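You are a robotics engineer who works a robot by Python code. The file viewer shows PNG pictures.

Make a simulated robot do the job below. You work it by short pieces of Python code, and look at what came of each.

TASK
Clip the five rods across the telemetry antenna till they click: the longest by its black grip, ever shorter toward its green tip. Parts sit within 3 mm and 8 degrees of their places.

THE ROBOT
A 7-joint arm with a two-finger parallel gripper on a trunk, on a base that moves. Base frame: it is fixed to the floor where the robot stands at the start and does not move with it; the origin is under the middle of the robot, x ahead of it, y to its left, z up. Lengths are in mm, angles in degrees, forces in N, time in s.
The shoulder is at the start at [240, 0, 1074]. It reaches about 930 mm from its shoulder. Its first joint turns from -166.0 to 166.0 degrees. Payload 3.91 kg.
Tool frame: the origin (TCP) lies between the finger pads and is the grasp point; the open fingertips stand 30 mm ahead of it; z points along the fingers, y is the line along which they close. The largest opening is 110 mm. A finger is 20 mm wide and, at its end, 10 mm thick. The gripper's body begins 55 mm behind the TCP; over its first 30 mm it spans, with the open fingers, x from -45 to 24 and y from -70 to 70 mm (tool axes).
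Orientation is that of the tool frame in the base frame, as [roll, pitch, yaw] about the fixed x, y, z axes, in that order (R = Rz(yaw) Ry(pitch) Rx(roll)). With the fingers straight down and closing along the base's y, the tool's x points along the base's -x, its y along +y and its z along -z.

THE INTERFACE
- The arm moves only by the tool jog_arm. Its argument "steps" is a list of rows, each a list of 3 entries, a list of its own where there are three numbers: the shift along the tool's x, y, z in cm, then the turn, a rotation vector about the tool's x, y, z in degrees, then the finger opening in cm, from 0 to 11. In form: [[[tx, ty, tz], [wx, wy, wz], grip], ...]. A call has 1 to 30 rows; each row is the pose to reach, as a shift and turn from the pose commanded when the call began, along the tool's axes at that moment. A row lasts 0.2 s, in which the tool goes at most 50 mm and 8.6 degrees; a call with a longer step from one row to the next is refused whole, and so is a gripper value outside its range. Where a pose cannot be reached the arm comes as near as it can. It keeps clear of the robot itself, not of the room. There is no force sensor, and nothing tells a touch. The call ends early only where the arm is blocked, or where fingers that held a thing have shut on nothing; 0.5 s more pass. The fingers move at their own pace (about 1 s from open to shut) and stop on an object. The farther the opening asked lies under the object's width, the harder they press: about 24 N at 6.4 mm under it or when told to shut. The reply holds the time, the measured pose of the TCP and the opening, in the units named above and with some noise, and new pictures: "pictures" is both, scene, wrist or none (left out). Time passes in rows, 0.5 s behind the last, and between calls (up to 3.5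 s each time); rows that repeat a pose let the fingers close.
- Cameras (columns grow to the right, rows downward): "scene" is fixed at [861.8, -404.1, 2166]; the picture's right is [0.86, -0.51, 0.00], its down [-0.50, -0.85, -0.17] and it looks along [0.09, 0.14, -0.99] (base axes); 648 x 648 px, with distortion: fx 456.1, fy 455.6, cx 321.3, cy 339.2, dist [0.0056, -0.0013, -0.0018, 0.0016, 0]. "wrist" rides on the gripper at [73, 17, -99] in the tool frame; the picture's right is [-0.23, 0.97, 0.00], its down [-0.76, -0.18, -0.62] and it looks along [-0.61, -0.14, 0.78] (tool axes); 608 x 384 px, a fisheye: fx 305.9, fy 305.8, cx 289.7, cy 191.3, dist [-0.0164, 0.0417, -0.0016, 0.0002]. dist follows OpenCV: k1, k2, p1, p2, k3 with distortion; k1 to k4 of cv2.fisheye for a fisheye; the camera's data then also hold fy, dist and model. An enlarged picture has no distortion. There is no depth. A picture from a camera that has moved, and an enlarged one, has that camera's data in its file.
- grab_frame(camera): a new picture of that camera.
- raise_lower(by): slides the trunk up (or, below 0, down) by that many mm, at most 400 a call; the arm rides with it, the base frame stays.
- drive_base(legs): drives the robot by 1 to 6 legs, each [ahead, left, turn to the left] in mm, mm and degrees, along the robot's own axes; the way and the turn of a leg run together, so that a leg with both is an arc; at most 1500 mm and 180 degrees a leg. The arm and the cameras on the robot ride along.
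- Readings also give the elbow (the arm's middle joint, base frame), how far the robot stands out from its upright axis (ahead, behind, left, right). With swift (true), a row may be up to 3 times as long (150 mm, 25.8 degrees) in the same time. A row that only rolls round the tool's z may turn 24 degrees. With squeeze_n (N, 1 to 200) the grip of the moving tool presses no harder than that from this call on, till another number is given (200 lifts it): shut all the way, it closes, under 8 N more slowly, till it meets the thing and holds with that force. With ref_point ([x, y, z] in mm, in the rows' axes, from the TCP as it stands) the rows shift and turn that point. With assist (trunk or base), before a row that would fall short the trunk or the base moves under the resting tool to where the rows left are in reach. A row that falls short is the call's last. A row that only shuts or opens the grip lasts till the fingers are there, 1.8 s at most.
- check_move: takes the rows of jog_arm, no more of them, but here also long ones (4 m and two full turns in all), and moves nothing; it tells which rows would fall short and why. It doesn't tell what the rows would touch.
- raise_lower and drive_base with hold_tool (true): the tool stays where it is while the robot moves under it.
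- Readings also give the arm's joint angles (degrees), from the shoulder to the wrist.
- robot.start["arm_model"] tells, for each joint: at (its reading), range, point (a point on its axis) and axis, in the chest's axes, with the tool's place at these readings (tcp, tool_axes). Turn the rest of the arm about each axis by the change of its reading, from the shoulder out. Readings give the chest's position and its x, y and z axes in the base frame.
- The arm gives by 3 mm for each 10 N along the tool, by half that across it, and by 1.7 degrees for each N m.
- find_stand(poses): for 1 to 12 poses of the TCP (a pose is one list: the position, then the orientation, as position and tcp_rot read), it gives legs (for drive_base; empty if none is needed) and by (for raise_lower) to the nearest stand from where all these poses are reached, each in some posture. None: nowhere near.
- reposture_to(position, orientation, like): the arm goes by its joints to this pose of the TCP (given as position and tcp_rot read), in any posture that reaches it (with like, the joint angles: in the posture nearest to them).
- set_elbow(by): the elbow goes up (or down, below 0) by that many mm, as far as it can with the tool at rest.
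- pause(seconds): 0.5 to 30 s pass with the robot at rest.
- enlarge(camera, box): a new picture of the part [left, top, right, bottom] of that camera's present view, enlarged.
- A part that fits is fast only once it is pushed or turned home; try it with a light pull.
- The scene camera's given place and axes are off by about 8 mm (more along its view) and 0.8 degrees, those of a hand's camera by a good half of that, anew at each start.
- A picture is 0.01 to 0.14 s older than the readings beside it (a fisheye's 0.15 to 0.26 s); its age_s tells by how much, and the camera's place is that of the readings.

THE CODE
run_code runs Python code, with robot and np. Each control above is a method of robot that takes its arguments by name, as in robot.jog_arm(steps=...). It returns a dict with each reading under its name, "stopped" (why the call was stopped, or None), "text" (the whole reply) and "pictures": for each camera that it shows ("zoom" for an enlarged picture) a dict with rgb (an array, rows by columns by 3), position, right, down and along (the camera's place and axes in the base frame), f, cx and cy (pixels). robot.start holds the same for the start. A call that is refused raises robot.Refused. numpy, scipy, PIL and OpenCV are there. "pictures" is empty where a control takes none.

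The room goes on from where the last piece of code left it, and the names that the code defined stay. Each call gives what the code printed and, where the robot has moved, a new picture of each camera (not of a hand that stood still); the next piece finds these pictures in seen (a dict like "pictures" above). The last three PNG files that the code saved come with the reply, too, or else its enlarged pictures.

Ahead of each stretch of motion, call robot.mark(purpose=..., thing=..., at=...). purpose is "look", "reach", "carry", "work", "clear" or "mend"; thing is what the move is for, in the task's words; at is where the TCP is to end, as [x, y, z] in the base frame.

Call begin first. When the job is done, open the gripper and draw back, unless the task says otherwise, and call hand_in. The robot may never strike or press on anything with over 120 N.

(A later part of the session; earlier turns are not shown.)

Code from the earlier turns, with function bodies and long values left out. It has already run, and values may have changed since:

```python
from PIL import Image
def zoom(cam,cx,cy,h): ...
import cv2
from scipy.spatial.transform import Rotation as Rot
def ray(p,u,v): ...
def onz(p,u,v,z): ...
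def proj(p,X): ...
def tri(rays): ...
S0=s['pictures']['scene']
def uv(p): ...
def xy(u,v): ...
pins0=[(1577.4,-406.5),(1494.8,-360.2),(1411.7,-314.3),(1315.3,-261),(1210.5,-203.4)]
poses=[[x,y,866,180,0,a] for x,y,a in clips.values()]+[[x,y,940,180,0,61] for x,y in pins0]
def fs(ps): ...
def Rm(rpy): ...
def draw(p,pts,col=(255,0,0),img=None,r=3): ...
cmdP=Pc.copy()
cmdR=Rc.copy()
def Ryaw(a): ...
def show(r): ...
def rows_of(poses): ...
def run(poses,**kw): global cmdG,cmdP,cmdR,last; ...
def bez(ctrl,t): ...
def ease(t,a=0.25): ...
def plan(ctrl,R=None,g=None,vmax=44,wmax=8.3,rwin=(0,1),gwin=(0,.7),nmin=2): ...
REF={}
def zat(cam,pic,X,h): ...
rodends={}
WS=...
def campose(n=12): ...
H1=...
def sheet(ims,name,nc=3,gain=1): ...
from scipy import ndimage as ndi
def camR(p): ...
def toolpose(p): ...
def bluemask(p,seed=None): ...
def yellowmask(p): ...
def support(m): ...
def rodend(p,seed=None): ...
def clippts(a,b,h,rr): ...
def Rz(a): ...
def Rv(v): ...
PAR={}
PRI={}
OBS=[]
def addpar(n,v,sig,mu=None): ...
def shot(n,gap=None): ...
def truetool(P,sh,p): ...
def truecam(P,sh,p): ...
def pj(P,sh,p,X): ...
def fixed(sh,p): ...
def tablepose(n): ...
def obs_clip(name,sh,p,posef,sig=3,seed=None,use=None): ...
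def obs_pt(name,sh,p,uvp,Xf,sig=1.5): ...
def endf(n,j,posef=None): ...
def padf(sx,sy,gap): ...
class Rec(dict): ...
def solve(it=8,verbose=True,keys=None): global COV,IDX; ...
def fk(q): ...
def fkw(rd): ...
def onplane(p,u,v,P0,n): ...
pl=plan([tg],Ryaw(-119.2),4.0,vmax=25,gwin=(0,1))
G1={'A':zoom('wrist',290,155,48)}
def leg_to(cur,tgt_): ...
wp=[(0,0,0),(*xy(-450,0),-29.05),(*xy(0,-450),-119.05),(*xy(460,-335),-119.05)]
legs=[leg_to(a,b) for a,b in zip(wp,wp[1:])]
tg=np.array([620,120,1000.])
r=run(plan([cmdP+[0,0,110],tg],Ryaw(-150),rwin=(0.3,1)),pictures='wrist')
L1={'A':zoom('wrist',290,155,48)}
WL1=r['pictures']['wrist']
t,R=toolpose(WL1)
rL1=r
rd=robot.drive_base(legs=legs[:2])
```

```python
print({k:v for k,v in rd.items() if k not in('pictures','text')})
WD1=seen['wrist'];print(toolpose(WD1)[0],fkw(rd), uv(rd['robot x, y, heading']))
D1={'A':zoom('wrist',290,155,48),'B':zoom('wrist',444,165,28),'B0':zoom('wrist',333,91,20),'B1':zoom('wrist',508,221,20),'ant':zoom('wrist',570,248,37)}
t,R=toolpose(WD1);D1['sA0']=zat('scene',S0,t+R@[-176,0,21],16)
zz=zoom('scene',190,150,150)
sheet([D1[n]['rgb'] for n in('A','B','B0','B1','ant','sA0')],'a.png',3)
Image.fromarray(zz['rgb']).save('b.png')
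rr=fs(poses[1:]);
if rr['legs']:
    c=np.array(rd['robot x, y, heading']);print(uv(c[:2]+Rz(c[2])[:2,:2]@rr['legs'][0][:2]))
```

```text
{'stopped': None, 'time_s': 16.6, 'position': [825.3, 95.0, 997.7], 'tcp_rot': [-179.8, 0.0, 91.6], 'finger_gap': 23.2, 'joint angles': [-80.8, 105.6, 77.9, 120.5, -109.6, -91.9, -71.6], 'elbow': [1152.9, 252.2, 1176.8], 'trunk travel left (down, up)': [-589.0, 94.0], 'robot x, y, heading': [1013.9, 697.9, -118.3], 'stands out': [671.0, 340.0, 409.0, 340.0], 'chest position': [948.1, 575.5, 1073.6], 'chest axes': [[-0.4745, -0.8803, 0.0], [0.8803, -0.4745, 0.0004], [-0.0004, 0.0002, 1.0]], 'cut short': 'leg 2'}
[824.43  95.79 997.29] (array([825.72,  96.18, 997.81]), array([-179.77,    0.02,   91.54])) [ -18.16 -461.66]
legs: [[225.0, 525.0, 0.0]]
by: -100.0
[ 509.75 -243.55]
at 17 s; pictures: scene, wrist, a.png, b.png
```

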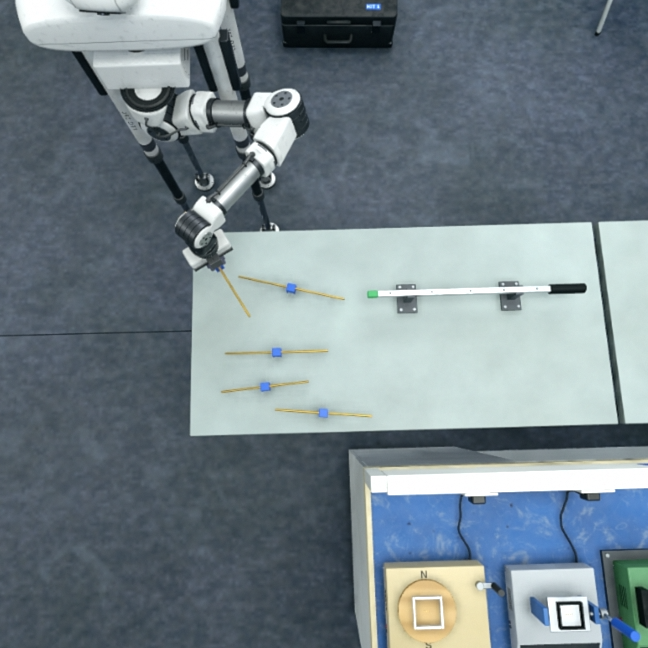

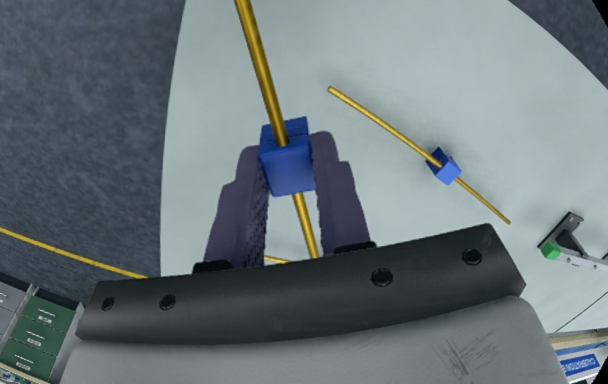

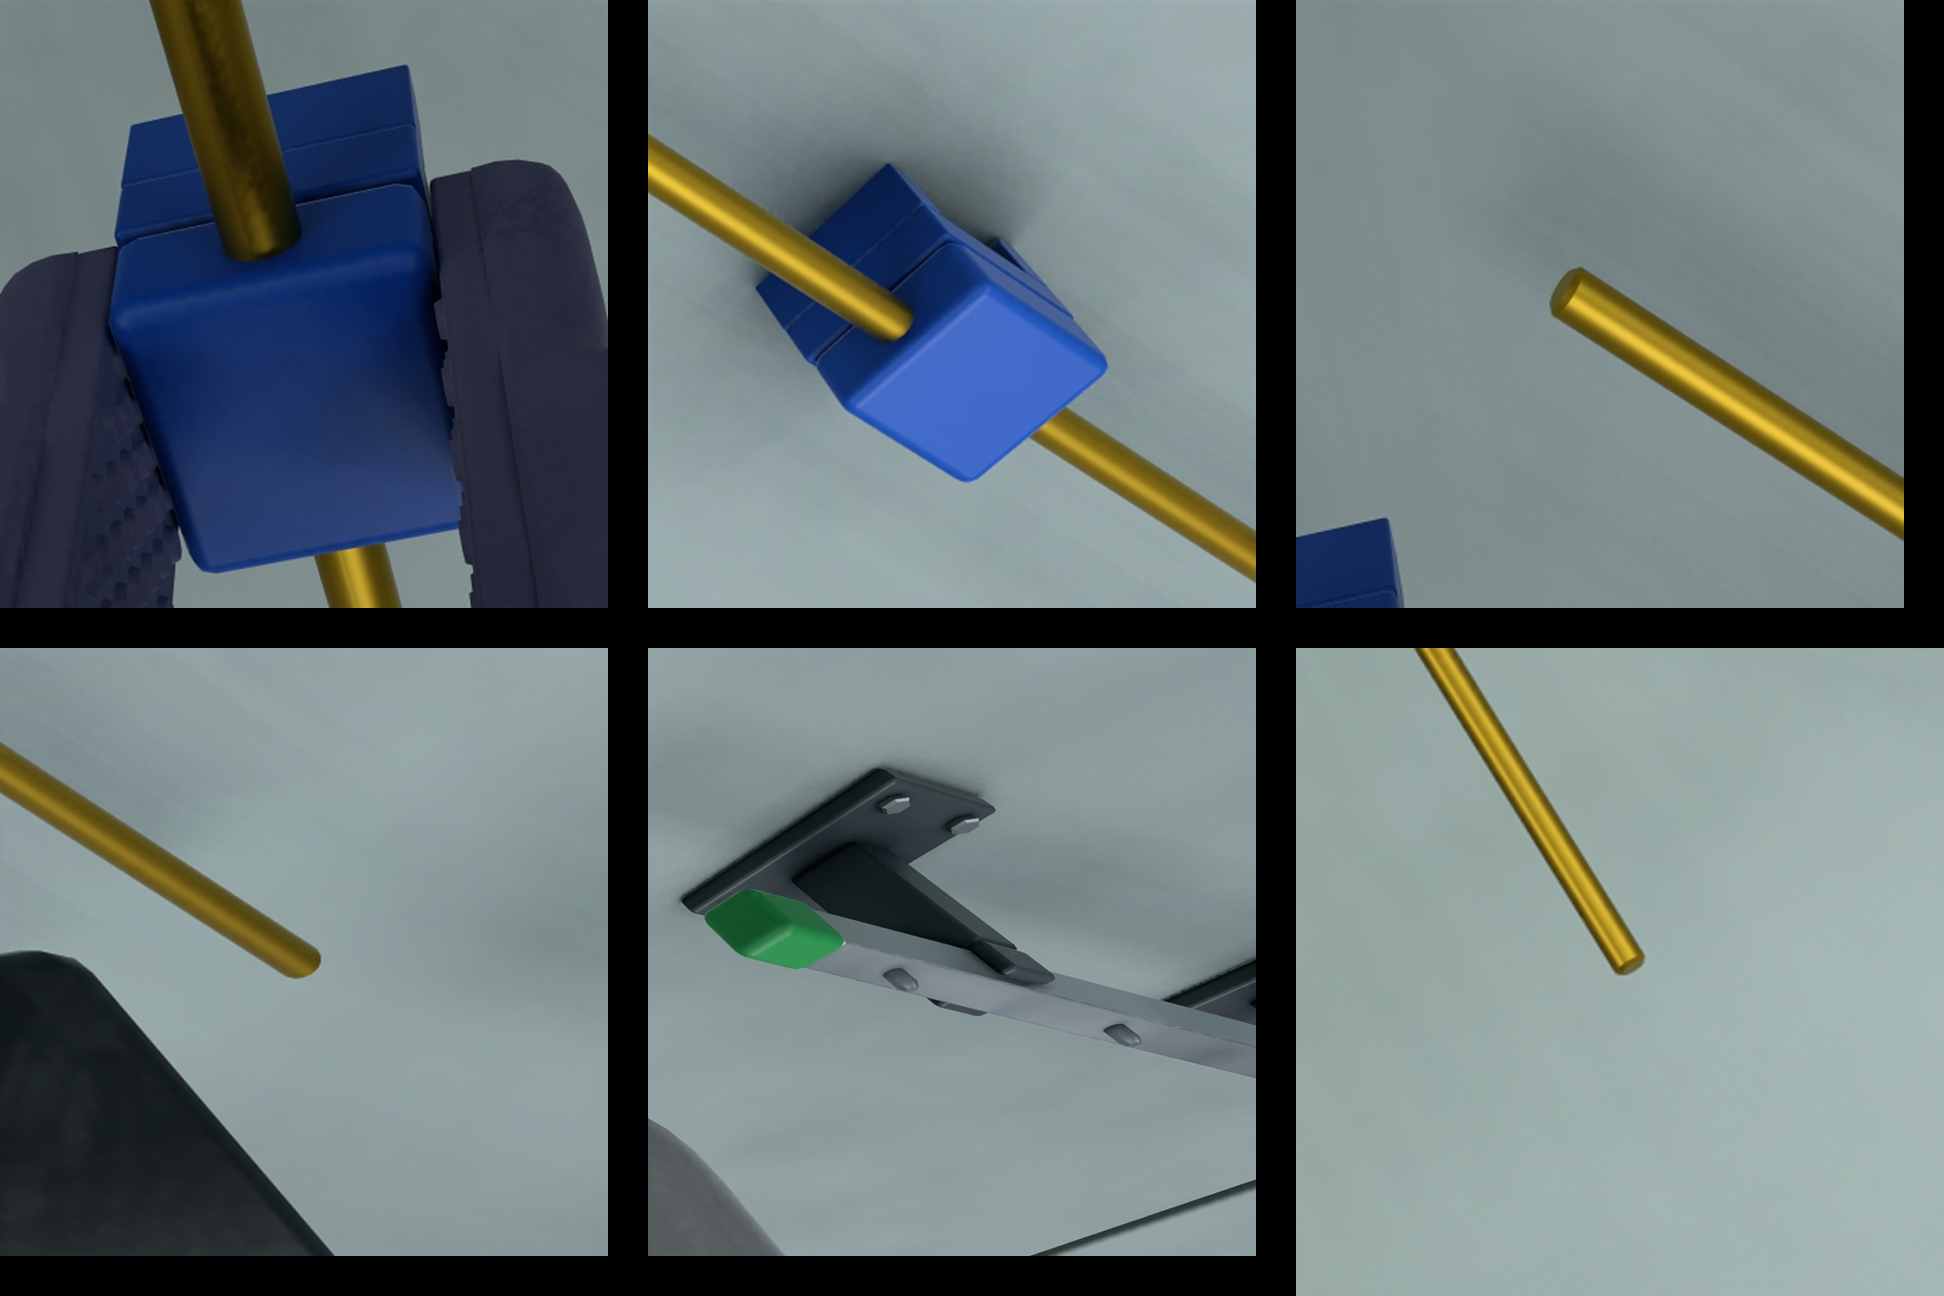

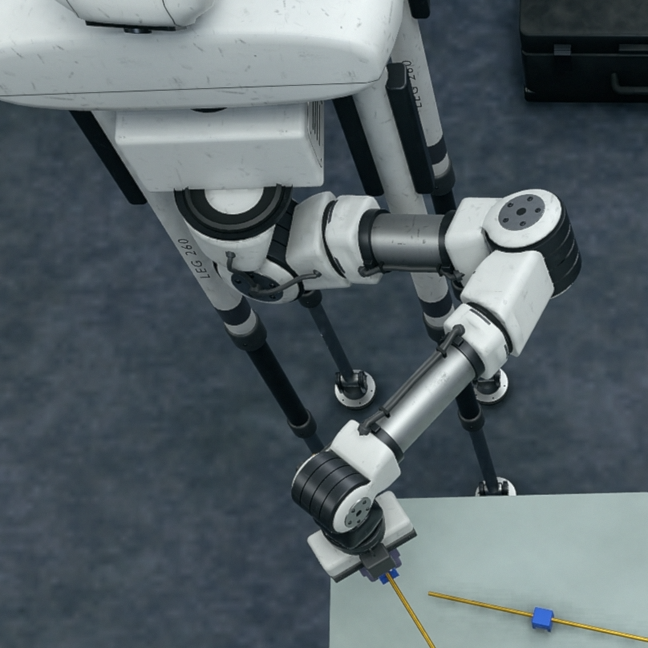

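```python
def basepose(rd):
    C=np.array(rd['chest axes']);h=np.degrees(np.arctan2(C[0,1],C[0,0]));return np.r_[np.array(rd['chest position'][:2])-139.6*C[0,:2],h]
cur=basepose(rd);lg=leg_to(cur,(*xy(465,-322),-119.05));print(cur,lg)
robot.mark(purpose='carry',thing='longest rod',at=[1578,-406,932])
rd2=robot.drive_base(legs=[lg]);print(rd2['text'],uv(basepose(rd2)))
```

```text
[1014.34  698.39 -118.33] [143.4, 482.1, -0.7]
time_s: 21.0
position: [1173.0, -261.6, 999.1]
tcp_rot: [-179.8, 0.0, 90.8]
finger_gap: 23.2
joint angles: [-80.8, 105.6, 77.9, 120.5, -109.6, -91.9, -71.6]
elbow: [1503.6, -113.3, 1178.5]
trunk travel left (down, up): [-589.0, 94.0]
robot x, y, heading: [1370.3, 336.7, -119.1]
stands out: [671.0, 340.0, 409.0, 340.0]
chest position: [1301.9, 216.8, 1074.7]
chest axes: [[-0.4868, -0.8735, -0.0001], [0.8735, -0.4868, 0.0002], [-0.0002, 0.0001, 1.0]] [ 467.42 -320.53]
at 21 s; pictures: scene, wrist
```

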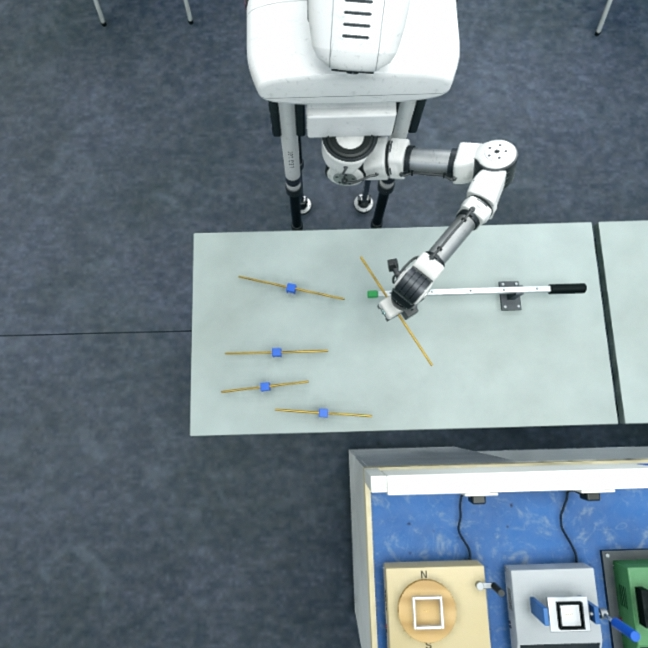

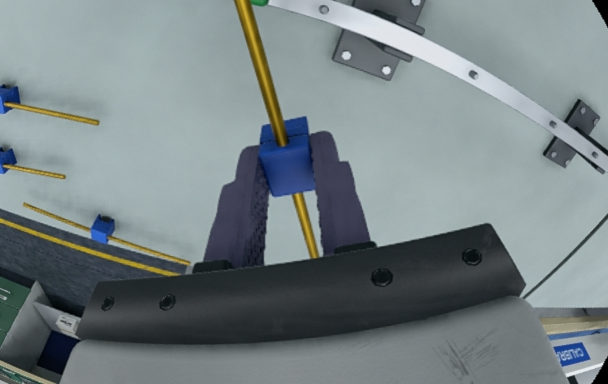

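```python
WD2=seen['wrist']
D2={'A':zoom('wrist',290,155,48),'p4':zoom('wrist',323,18,18),'p3':zoom('wrist',473,74,18),'p2':zoom('wrist',553,124,18),'p1':zoom('wrist',590,154,18),
 'C1':zoom('wrist',97,122,18),'E1':zoom('wrist',64,176,18),'D':zoom('wrist',103,229,22),'D0':zoom('wrist',25,205,18),'D1':zoom('wrist',188,263,18)}
t,R=toolpose(WD2)
for j in(0,1): D2['sA%d'%j]=zat('scene',S0,t+R@[(2*j-1)*176,0,21],16)
sheet([D2[n]['rgb'] for n in('p4','p3','p2','p1')],'a.png',2)
sheet([D2[n]['rgb'] for n in('C1','E1','D0','D1')],'b.png',2)
sheet([L1['C0']['rgb'],L1['C1']['rgb'],G1['C0']['rgb'],L1['C']['rgb']],'c.png',2)
```

```text
at 21 s; pictures: a.png, b.png, c.png
```

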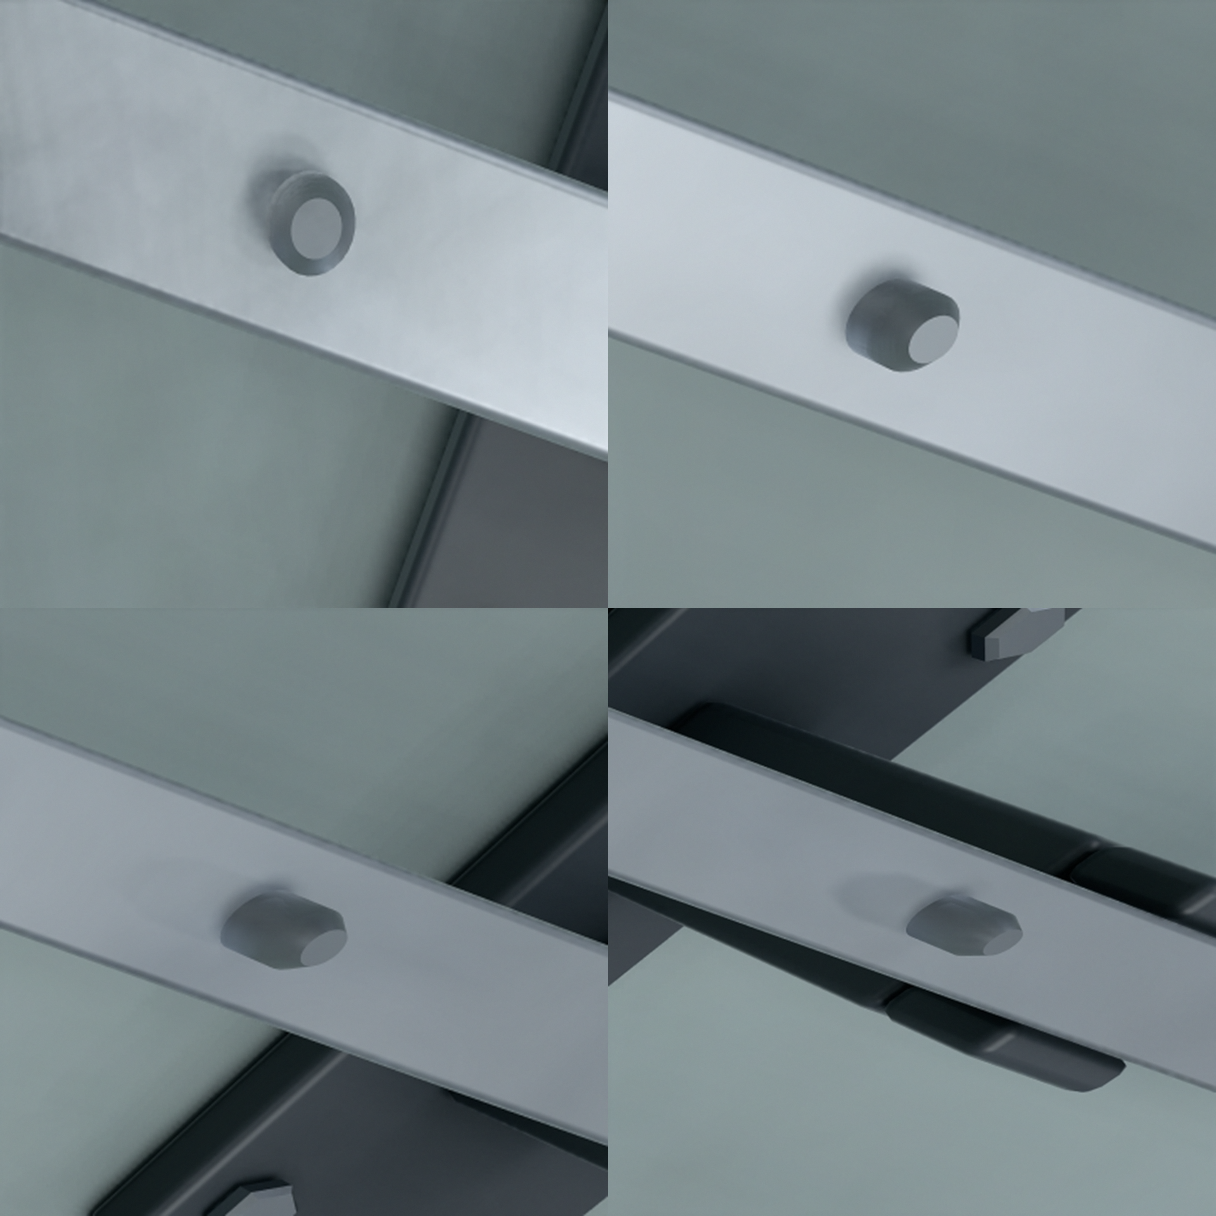

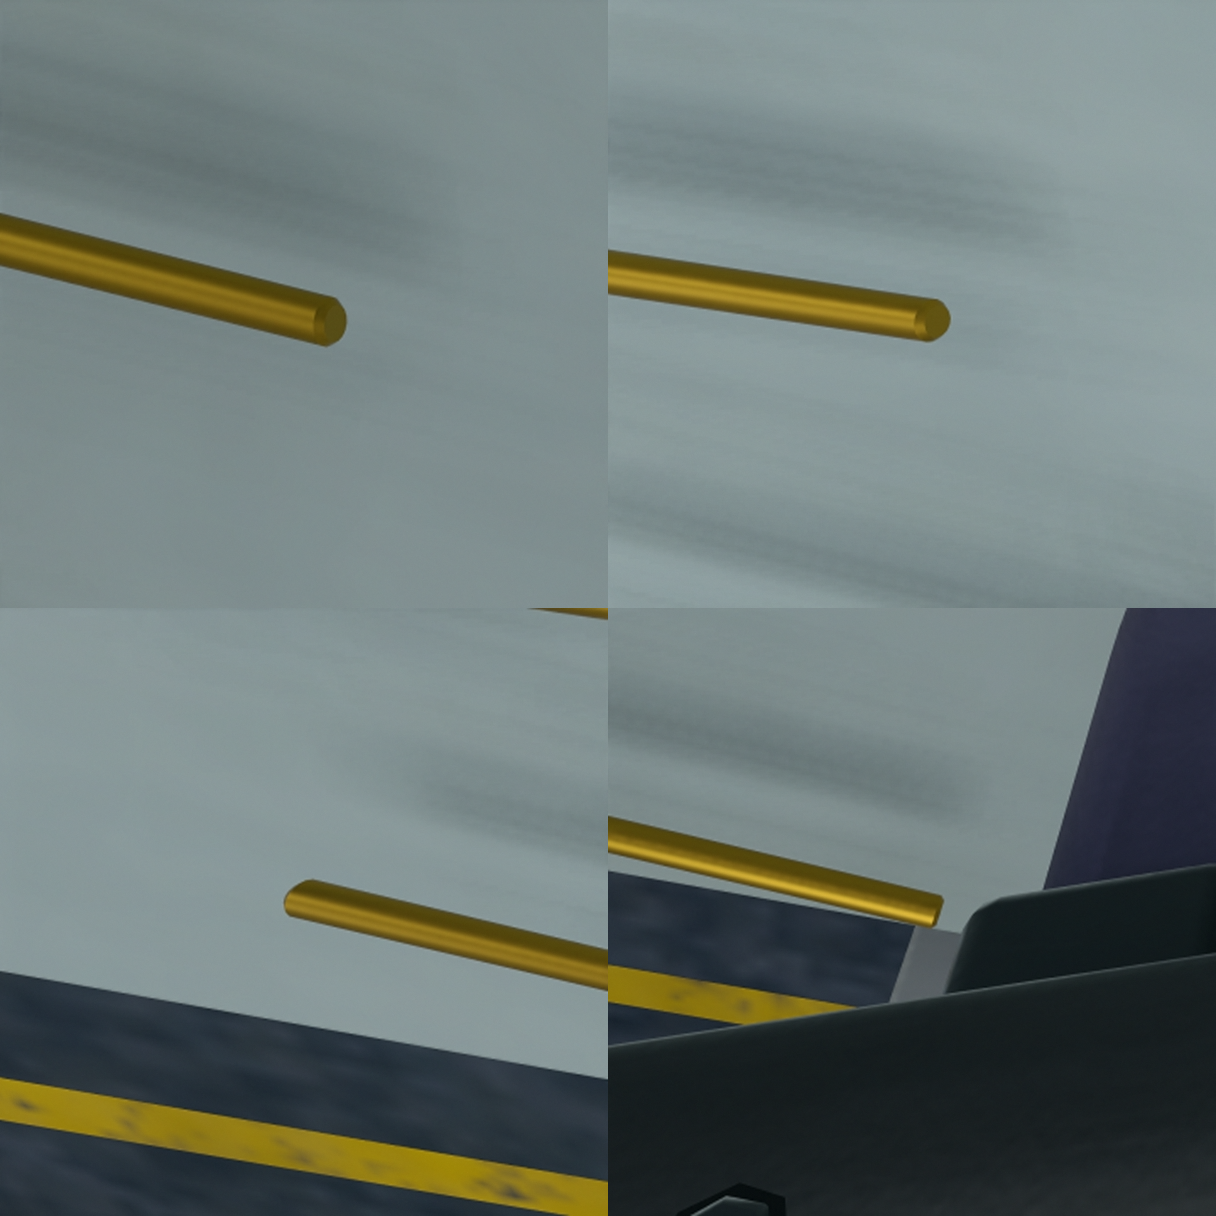

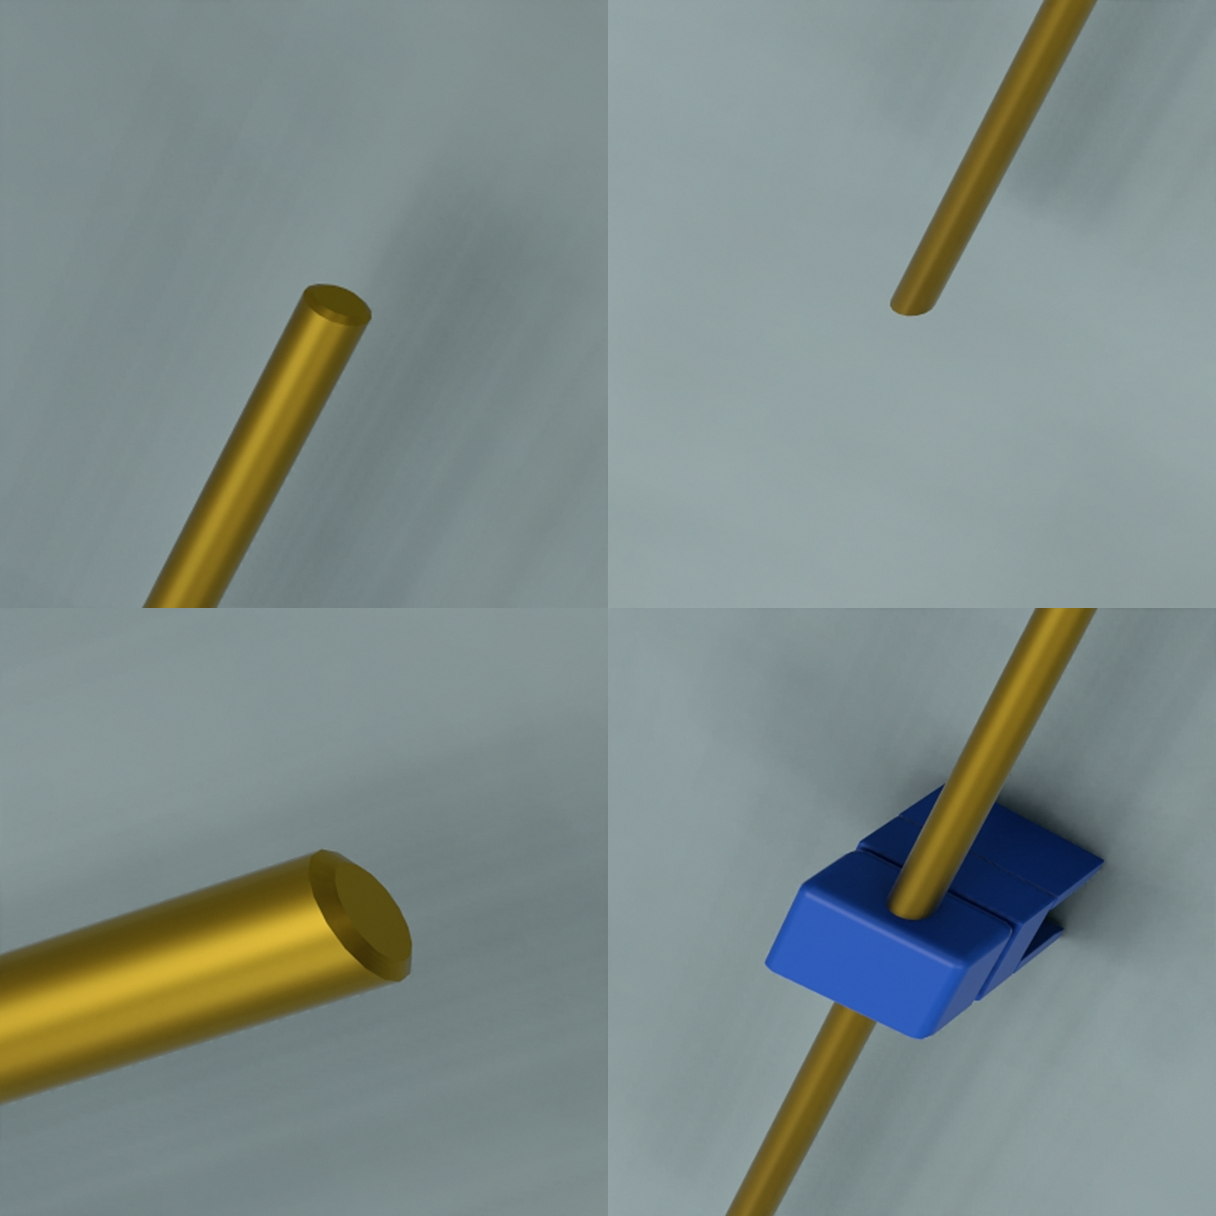

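```python
ca=np.radians(np.arange(0,360,10));circ=np.stack([0*ca,np.cos(ca),np.sin(ca)],1)
addpar('rod',[2.5,0.6],[0.1,0.1]);addpar('ybias',[0.5,0.5],[1.5,1.5])
def obs_end(name,sh,p,n,j,posef=None,sig=2.5):
    posef=posef or tablepose(n);sg=2*j-1;bi=0 if sh=='scene' else 1
    t,R=posef(PAR);e=endf(n,j,posef)(PAR);a,b=pj(PAR,sh,p,np.array([e,e-R[:,0]*sg*10]))
    th=np.arctan2(*(a-b)[::-1])+np.radians([-80,-60,-30,0,30,60,80]);D=np.stack([np.cos(th),np.sin(th)],1)
    m=yellowmask(p);lab,_=ndi.label(m);yy,xx=np.nonzero(m);i=lab[yy,xx][np.argmin((xx-b[0])**2+(yy-b[1])**2)]
    yy,xx=np.nonzero(lab==i);sp=(np.stack([xx,yy],1)@D.T).max(0)+0.3
    def f(P):
        t,R=posef(P);rr,ch=P['rod'];L=P[n][3]/2
        X=np.vstack([circ*rr+[sg*(L-ch),0,P['dim'][4]],circ*(rr-ch)+[sg*L,0,P['dim'][4]]])@R.T+t
        return ((pj(P,sh,p,X)@D.T).max(0)+P['ybias'][bi]-sp)/sig
    OBS.append((name,f))
def drop(*names): OBS[:]=[o for o in OBS if o[0] not in names]
for n in 'ABCDE':
    for j in(0,1):
        drop('s%s%d'%(n,j));obs_end('s%s%d'%(n,j),'scene',REF[n+str(j)],n,j)
drop('w0A1','w0E0','w0D0','h1C0','h1B1')
obs_end('w0A1','s0',WS['A1'],'A',1);obs_end('w0E0','s0',WS['C0'],'E',0);obs_end('w0D0','s0',WS['E0'],'D',0)
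for sh in('g1','l1','d1','d2'): shot(sh)
for sh,d,ks in[('h1',H1,['C0','B1']),('g1',G1,['C0']),('l1',L1,['C0','C1']),('d1',D1,['B0','B1']),('d2',D2,['C1','E1','D0','D1'])]:
    for k_ in ks: obs_end(sh+k_,sh,d[k_],k_[0],int(k_[1]),sig=3.5)
obs_clip('g1A','g1',G1['A'],tablepose('A'));obs_clip('l1C','l1',L1['C'],tablepose('C'));obs_clip('d1B','d1',D1['B'],tablepose('B'));obs_clip('d2D','d2',D2['D'],tablepose('D'))
FL=np.diag([1.,-1,-1])
def heldtool(h): return lambda P:(P[h][:3],Rv(P[h][3:])@FL)
def heldpose(h,sh,p):
    def f(P):
        t,R=truetool(P,sh,p);a,B=heldtool(h)(P);return t+R@a,R@B
    return f
USE=np.array([not(a<=75 or a>=330 or 150<=a<=165) for a in range(0,360,15)])
def addheld(h): addpar(h,[0,0,46.5,0,0,0],[3,.15,3,.15,2,.15])
addheld('hA')
obs_clip('d2held','tool',D2['A'],heldtool('hA'),use=USE)
for sh,d,js in[('l1',L1,(0,1)),('d1',D1,(0,)),('d2',D2,(0,1))]:
    for j in js: obs_end(sh+'sA%d'%j,'scene',d['sA%d'%j],'A',j,heldpose('hA',sh,d['A']))
addpar('zp',902,20)
for i,p in enumerate(pins0): addpar('p%d'%i,p,30)
def pinf(i): return lambda P:np.r_[P['p%d'%i],P['zp'][0]]
for i,(u,v) in enumerate([(325,272),(915-600,302),(1507-1200,300),(320,873-600),(918-600,880-600)]):
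    obs_pt('sp%d'%i,'scene',REF['pin%d'%i],(174+(u-.5)/2,174+(v-.5)/2),pinf(i),0.8)
for i,uvp in[(4,(316,228)),(3,(932.5-608,339.5)),(2,(323.5,947-608)),(1,(1002.5-608,941-608))]:
    obs_pt('d2p%d'%i,'d2',D2['p%d'%i],uvp,pinf(i),2)
for n in PAR:
    if n.startswith('n_'): PRI[n][1][:3]=0.5
solve()
```

```text
sc [-4.37  3.29  6.1   0.12  0.05  0.1 ] +- [2.01 2.33 1.44 0.1  0.08 0.05]
wc [ 0.01 -2.73 -3.13  0.51  0.01  0.05] +- [0.21 0.47 0.7  0.07 0.07 0.06]
zt [819.2] +- [0.82]
dim [25.42 23.82 30.4   1.3  24.71] +- [0.17 0.16 0.26 0.2  0.19]
pad [ 9.74  0.68 29.99] +- [0.09 0.15 0.67]
bias [-1.47 -0.27] +- [0.5  0.64]
A [ 699.79   -0.12 -119.33  348.94] +- [0.28 0.26 0.08 0.42]
B [975.66 -29.01 -43.16 325.58] +- [0.33 0.34 0.07 0.47]
C [ 841.82 -175.1   -29.21  301.15] +- [0.3  0.29 0.06 0.39]
D [ 869.72 -395.58  -34.49  276.53] +- [0.44 0.45 0.08 0.44]
E [ 763.13 -245.23  -23.88  253.08] +- [0.34 0.34 0.08 0.43]
n_s0 [ 0.35 -0.66  0.12  0.06 -0.07 -0.09] +- [0.44 0.39 0.42 0.08 0.09 0.07]
n_h1 [-1.    0.24  0.32 -0.04  0.02 -0.37] +- [0.27 0.3  0.32 0.09 0.07 0.06]
rod [2.76 0.58] +- [0.06 0.09]
ybias [-0.18  1.59] +- [0.51 0.7 ]
n_g1 [-0.55  0.88 -0.82 -0.11 -0.15  0.01] +- [0.28 0.29 0.3  0.12 0.12 0.09]
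n_l1 [ 0.69 -0.11  0.5   0.03  0.15  1.01] +- [0.35 0.33 0.39 0.09 0.09 0.06]
n_d1 [ 0.51  0.2   0.66 -0.08 -0.1  -0.14] +- [0.35 0.35 0.42 0.1  0.09 0.07]
n_d2 [ 0.05 -0.55 -0.76 -0.02 -0.   -0.09] +- [0.45 0.44 0.37 0.08 0.07 0.06]
hA [-0.1  -0.14 45.47 -0.15  1.46 -0.1 ] +- [0.26 0.1  0.8  0.14 0.2  0.09]
zp [900.44] +- [0.96]
p0 [1573.45 -405.58] +- [1.01 0.87]
p1 [1490.73 -359.41] +- [0.87 0.78]
p2 [1407.97 -313.42] +- [0.74 0.69]
p3 [1311.99 -260.09] +- [0.6  0.59]
p4 [1207.28 -201.82] +- [0.47 0.49]
{'sA': 0.2, 'sB': 0.3, 'sC': 0.8, 'sD': 0.6, 'sE': 1.1, 'w0A': 0.3, 'h1A': 0.5, 'h1B': 0.3, 'h1C': 0.5, 'pada': 1.3, 'padb': 0.6, 'padc': 0.5, 'padd': 0.1, 'pade': 0.4, 'padf': 0.2, 'padg': 0.7, 'sA0': 0.2, 'sA1': 0.2, 'sB0': 0.5, 'sB1': 0.3, 'sC0': 0.8, 'sC1': 0.3, 'sD0': 0.4, 'sD1': 0.2, 'sE0': 0.5, 'sE1': 0.4, 'w0A1': 0.4, 'w0E0': 0.4, 'w0D0': 0.2, 'h1C0': 0.7, 'h1B1': 0.3, 'g1C0': 0.6, 'l1C0': 0.8, 'l1C1': 0.8, 'd1B0': 0.3, 'd1B1': 0.6, 'd2C1': 0.2, 'd2E1': 0.4, 'd2D0': 0.2, 'd2D1': 0.3, 'g1A': 11.7, 'l1C': 0.8, 'd1B': 0.4, 'd2D': 0.3, 'd2held': 1.1, 'l1sA0': 1.3, 'l1sA1': 1.9, 'd1sA0': 0.6, 'd2sA0': 1.2, 'd2sA1': 2.7, 'sp0': 0.0, 'sp1': 0.5, 'sp2': 0.1, 'sp3': 0.6, 'sp4': 0.7, 'd2p4': 0.6, 'd2p3': 0.6, 'd2p2': 0.1, 'd2p1': 0.6}
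at 21 s; pictures: none, as the robot has not moved
```

```python
def overlay(p,m,pts=None,gain=1.3):
    im=np.clip(p['rgb']*gain,0,255).astype(np.uint8)
    if m is not None: im[m&~ndi.binary_erosion(m)]=(255,0,0)
    if pts is not None:
        h=cv2.convexHull((pts*16).astype(np.int32));cv2.polylines(im,[h],True,(0,255,0),1,cv2.LINE_AA,4)
    return im
def clipuv(sh,p,posef):
    t,R=posef(PAR);return pj(PAR,sh,p,clippts(*PAR['dim'][:4])@R.T+t)
sheet([overlay(G1['A'],bluemask(G1['A']),clipuv('g1',G1['A'],tablepose('A'))),overlay(D2['A'],bluemask(D2['A']),clipuv('tool',D2['A'],heldtool('hA'))),
 overlay(H1['A'],bluemask(H1['A']),clipuv('h1',H1['A'],tablepose('A'))),overlay(REF['E'],bluemask(REF['E']),clipuv('scene',REF['E'],tablepose('E')))],'a.png',2)
```

```text
at 21 s; pictures: a.png
```

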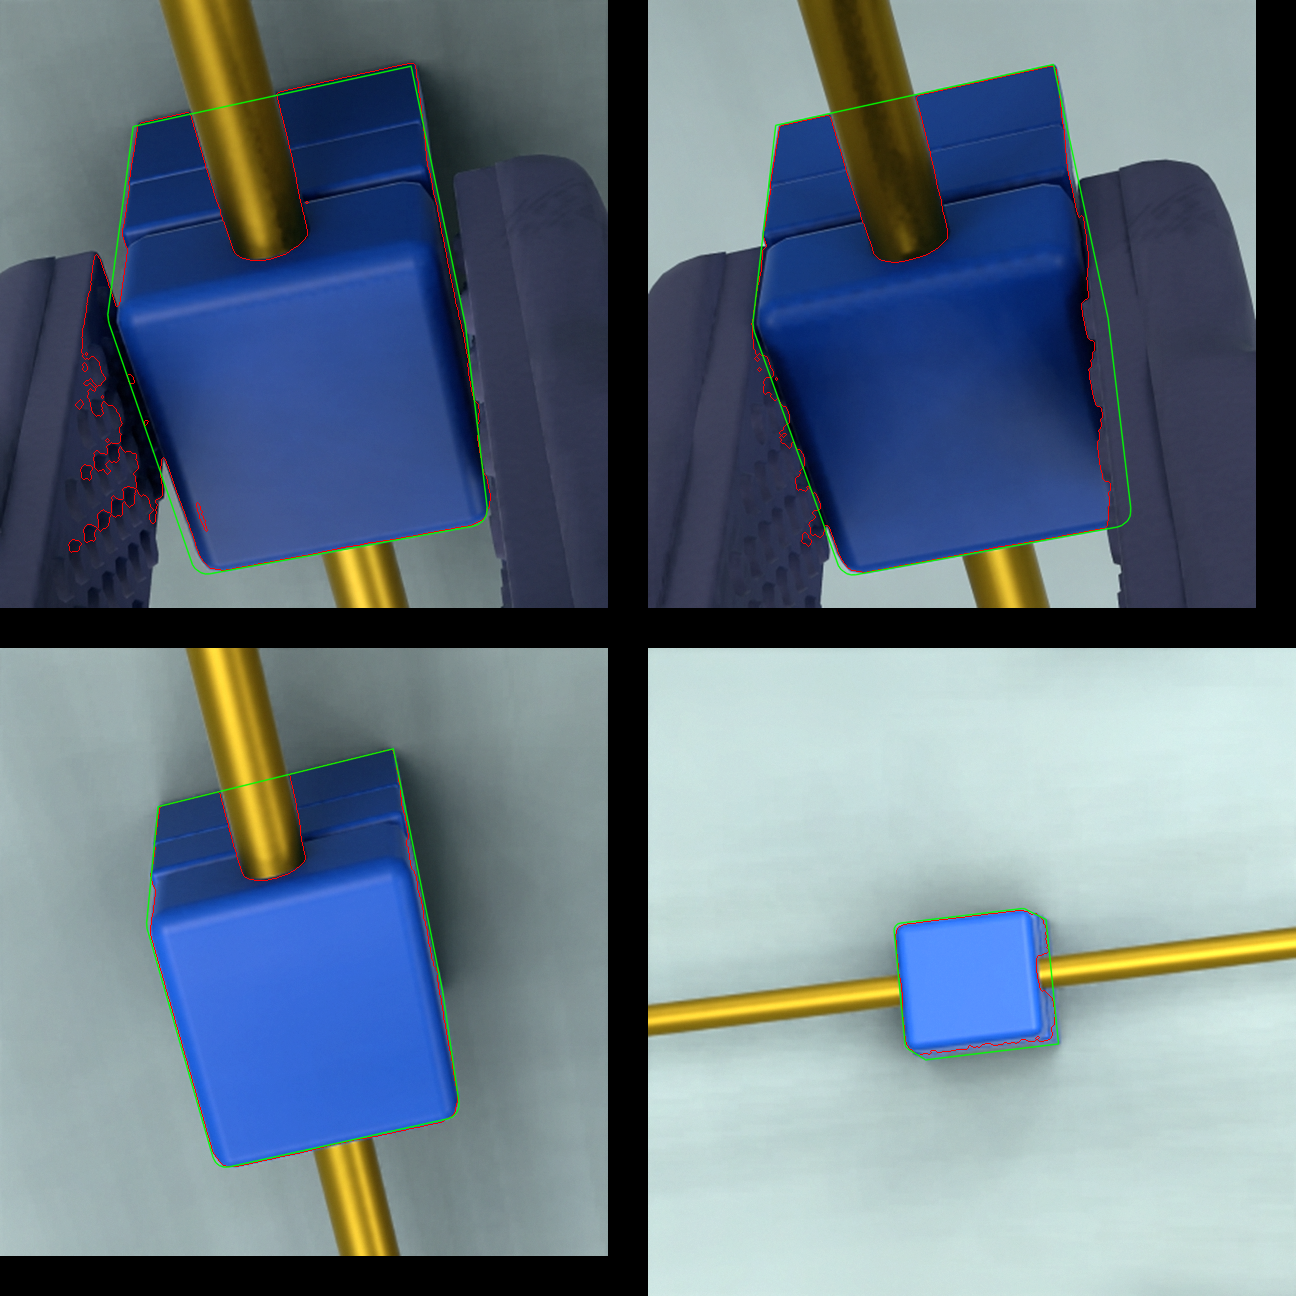

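```python
def bluemask(p,seed=None):
    im=cv2.GaussianBlur(p['rgb'].astype(np.float32),(0,0),0.8);R_,G_,B_=im[...,0],im[...,1],im[...,2]
    m=((B_-R_)/(B_+R_+8)>0.26)&((B_-G_)/(B_+G_+8)>0.12)&((G_-R_)/(G_+R_+8)>0.08)&(B_-R_>26)
    m=ndi.binary_opening(m,iterations=2)
    lab,n=ndi.label(m);sz=ndi.sum(m,lab,range(1,n+1));m=np.isin(lab,1+np.nonzero(sz>800)[0])
    lab,n=ndi.label(ndi.binary_dilation(m,iterations=6))
    sz=ndi.sum(m,lab,range(1,n+1))
    if seed is None: i=np.argmax(sz)+1
    else:
        cs=np.array(ndi.center_of_mass(m,lab,range(1,n+1)))[:,::-1];d=np.linalg.norm(cs-seed,axis=1);d[sz<1500]=1e9;i=np.argmin(d)+1
    return m&(lab==i)
drop('sA','sB','sC','sD','sE','g1A','d2held','l1sA0','l1sA1','d1sA0','d2sA0','d2sA1')
obs_clip('g1A','g1',G1['A'],tablepose('A'));obs_clip('d2held','tool',D2['A'],heldtool('hA'),use=USE)
for sh,d,js in[('l1',L1,(0,1)),('d1',D1,(0,)),('d2',D2,(0,1))]:
    shot(sh+'s');PRI['n_'+sh+'s'][1][:3]=0.6
    for j in js: obs_end(sh+'sA%d'%j,'scene',d['sA%d'%j],'A',j,heldpose('hA',sh+'s',d['A']))
PRI['n_l1'][1][:]=[2,2,1.5,.2,.2,1.5];PRI['n_l1s'][1][:]=[1,1,1,.2,.2,.6];PRI['n_h1'][1][:]=[1.2,1.2,2,.2,.2,1]
PRI['n_d1'][1][:]=[1.5,1.5,.6,.15,.15,.3];PRI['n_d2'][1][:]=[1.5,1.5,.6,.15,.15,.2]
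solve()
```

```text
sc [-5.16 -1.52  3.76 -0.08  0.1   0.06] +- [2.84 3.6  1.62 0.16 0.12 0.06]
wc [ 0.09 -2.7  -3.35  0.52 -0.04  0.15] +- [0.25 0.49 0.74 0.09 0.09 0.07]
zt [819.33] +- [0.88]
dim [25.69 23.71 30.67  1.74 24.79] +- [0.2  0.17 0.28 0.24 0.2 ]
pad [ 9.72  0.77 30.02] +- [0.09 0.17 0.67]
bias [ 0.   -0.23] +- [2.   0.68]
A [ 699.59    0.07 -119.33  349.24] +- [0.36 0.32 0.1  0.47]
B [975.85 -28.79 -43.12 325.23] +- [0.44 0.45 0.08 0.52]
C [ 842.   -175.16  -29.09  301.34] +- [0.39 0.37 0.07 0.42]
D [ 869.89 -395.73  -34.46  277.16] +- [0.54 0.54 0.09 0.48]
E [ 763.2  -245.45  -23.83  253.28] +- [0.44 0.41 0.09 0.45]
n_s0 [ 0.27 -0.34  0.1  -0.   -0.04  0.02] +- [0.45 0.42 0.43 0.09 0.1  0.08]
n_h1 [-1.24  0.15  0.79  0.01  0.05 -0.19] +- [0.36 0.4  0.45 0.11 0.1  0.08]
rod [2.74 0.6 ] +- [0.06 0.09]
ybias [0.3  1.31] +- [0.52 0.71]
n_g1 [-0.4   0.7  -0.22  0.   -0.02  0.03] +- [0.34 0.36 0.38 0.12 0.12 0.1 ]
n_l1 [ 0.76 -1.41  0.07  0.04  0.14  1.32] +- [0.73 0.9  1.14 0.16 0.15 0.11]
n_d1 [ 1.11 -0.56  0.15 -0.01 -0.03  0.02] +- [0.59 0.63 0.5  0.13 0.12 0.11]
n_d2 [ 0.84 -0.44 -0.12  0.04  0.01  0.02] +- [0.64 0.63 0.43 0.1  0.09 0.08]
hA [-0.44 -0.04 45.39 -0.04 -0.31 -0.01] +- [0.31 0.11 0.85 0.14 0.37 0.11]
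zp [901.25] +- [1.09]
p0 [1574.61 -405.2 ] +- [1.46 1.03]
p1 [1491.66 -359.06] +- [1.23 0.92]
p2 [1408.8  -313.05] +- [1.03 0.82]
p3 [1312.73 -259.72] +- [0.83 0.71]
p4 [1207.95 -201.46] +- [0.63 0.61]
n_l1s [-0.43  0.01  0.27 -0.    0.01 -0.07] +- [0.55 0.53 0.84 0.2  0.2  0.22]
n_d1s [ 0.18 -0.11 -0.03  0.   -0.    0.03] +- [0.48 0.5  0.59 0.13 0.13 0.12]
n_d2s [ 0.13 -0.2   0.01  0.   -0.   -0.03] +- [0.51 0.51 0.58 0.13 0.13 0.11]
{'w0A': 0.2, 'h1A': 0.2, 'h1B': 0.2, 'h1C': 0.2, 'pada': 0.8, 'padb': 0.3, 'padc': 0.1, 'padd': 0.2, 'pade': 0.4, 'padf': 0.2, 'padg': 0.4, 'sA0': 0.2, 'sA1': 0.2, 'sB0': 0.1, 'sB1': 0.1, 'sC0': 0.2, 'sC1': 0.1, 'sD0': 0.1, 'sD1': 0.2, 'sE0': 0.1, 'sE1': 0.1, 'w0A1': 0.2, 'w0E0': 0.1, 'w0D0': 0.2, 'h1C0': 0.3, 'h1B1': 0.1, 'g1C0': 0.7, 'l1C0': 0.4, 'l1C1': 0.3, 'd1B0': 0.1, 'd1B1': 0.2, 'd2C1': 0.1, 'd2E1': 0.1, 'd2D0': 0.1, 'd2D1': 0.2, 'l1C': 0.8, 'd1B': 0.2, 'd2D': 0.3, 'sp0': 0.0, 'sp1': 0.2, 'sp2': 0.1, 'sp3': 0.2, 'sp4': 0.1, 'd2p4': 0.1, 'd2p3': 0.2, 'd2p2': 0.1, 'd2p1': 0.2, 'g1A': 0.3, 'd2held': 0.5, 'l1sA0': 0.1, 'l1sA1': 0.2, 'd1sA0': 0.1, 'd2sA0': 0.2, 'd2sA1': 0.1}
at 21 s; pictures: none, as the robot has not moved
```

```python
_tt=np.linspace(0,1,2001)
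def ease(t,a=0.25):
    b=a+0.17
    v=np.minimum(1,_tt/(a*0.8))*np.where(_tt>1-b,0.5-0.5*np.cos(np.pi*(1-_tt)/b),1);c=np.cumsum(v);c=(c-c[0])/(c[-1]-c[0])
    return np.interp(np.clip(t,0,1),_tt,c)
# commanded pose rides with the base
C0=np.array(rL1['chest axes']).T;C1=np.array(rd2['chest axes']).T
cmdR=C1@C0.T@cmdR
alt=C1@C0.T@(cmdP-np.array([140,0,1073.]))+rd2['chest position']
print(alt,rd2['position'],toolpose(WD2)[0])
cmdP=(alt+np.array(rd2['position'])+toolpose(WD2)[0])/3
print(cmdP,Rot.from_matrix(cmdR).as_euler('xyz',degrees=True))
YB=60.94
tg=np.r_[PAR['p0'],957.]
pl=plan([tg+[0,0,40],tg],Ryaw(YB),rwin=(0,.85))
print(len(pl),robot.check_move(steps=rows_of(pl))['text'])
robot.mark(purpose='carry',thing='longest rod',at=[*PAR['p0'].round(1).tolist(),929])
r=run(pl,pictures='wrist')
```

```text
[1173.13 -260.91 1001.64] [1173.0, -261.6, 999.1] [1172.34 -260.68  997.98]
[1172.82 -261.06  999.57] [179.98   0.    90.87]
15 every row is in reach
{'stopped': None, 'time_s': 24.3, 'position': [1576.3, -406.0, 954.5], 'tcp_rot': [-179.7, 0.0, 61.0], 'finger_gap': 23.2, 'joint angles': [-95.2, 94.4, 82.7, 69.9, -92.0, -98.5, 24.8], 'elbow': [1566.7, -51.1, 1105.6], 'robot x, y, heading': [1370.4, 336.5, -119.1], 'chest position': [1302.3, 216.6, 1074.9]}
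cmd [1574.61 -405.2   957.  ] err [ 1.69 -0.8  -2.5 ] [0.15 0.26 0.06]
at 24 s; pictures: scene, wrist
```

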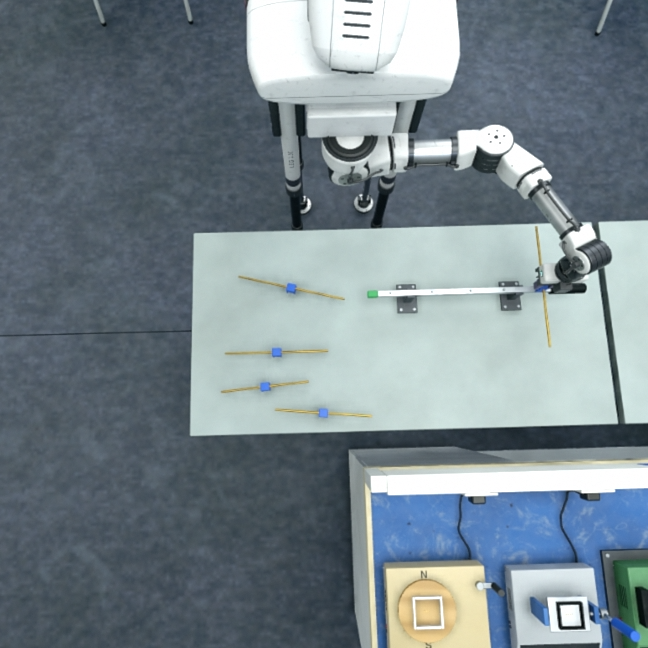

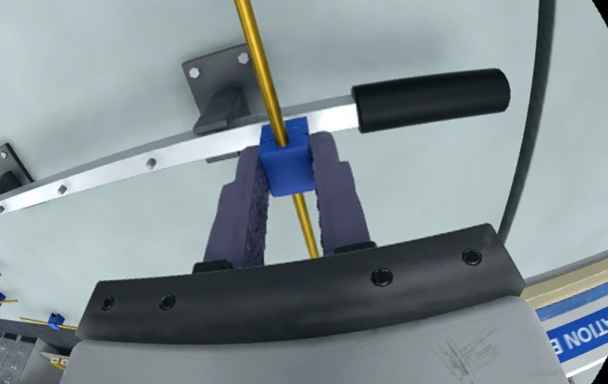

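```python
SC=lambda: fixed('scene',S0)
def pinshots(sh,Wp,idx):
    q=fixed(sh,Wp);out={}
    for i in idx:
        u,v=proj(q,pinf(i)(PAR))[0]
        if 18<u<590 and 18<v<366: out['p%d'%i]=zoom('wrist',int(round(u)),int(round(v)),18)
    return out
def hovershots(sh,n,i,idx):
    shot(sh);shot(sh+'s')
    PRI['n_'+sh][1][:]=[.6,.6,.8,.15,.15,.2];PRI['n_'+sh+'s'][1][:]=[.6,.6,.6,.15,.15,.2]
    Wp=robot.grab_frame(camera='wrist')['pictures']['wrist']
    d=pinshots(sh,Wp,idx);d['W']=Wp;d['held']=zoom('wrist',290,155,48)
    t,R=toolpose(Wp)
    for j in(0,1): d['s%d'%j]=zat('scene',SC(),t+R@[(2*j-1)*PAR[n][3]/2,0,21],16)
    d['sclip']=zat('scene',SC(),t+R@[0,0,40],16)
    return d
PA=hovershots('pa','A',0,(1,2,3))
sheet([PA[k_]['rgb'] for k_ in('p1','p2','held','sclip','s0','s1')],'a.png',3)
print([pj(PAR,'pa',PA['p%d'%i],pinf(i)(PAR)) for i in(1,2)],toolpose(PA['W'])[0],fkw(r))
```

```text
[array([[313.29, 308.95]]), array([[319.49, 307.02]])] [1574.7  -405.45  952.76] (array([1574.83, -405.25,  955.23]), array([-179.62,    0.  ,   60.91]))
at 24 s; pictures: a.png
```

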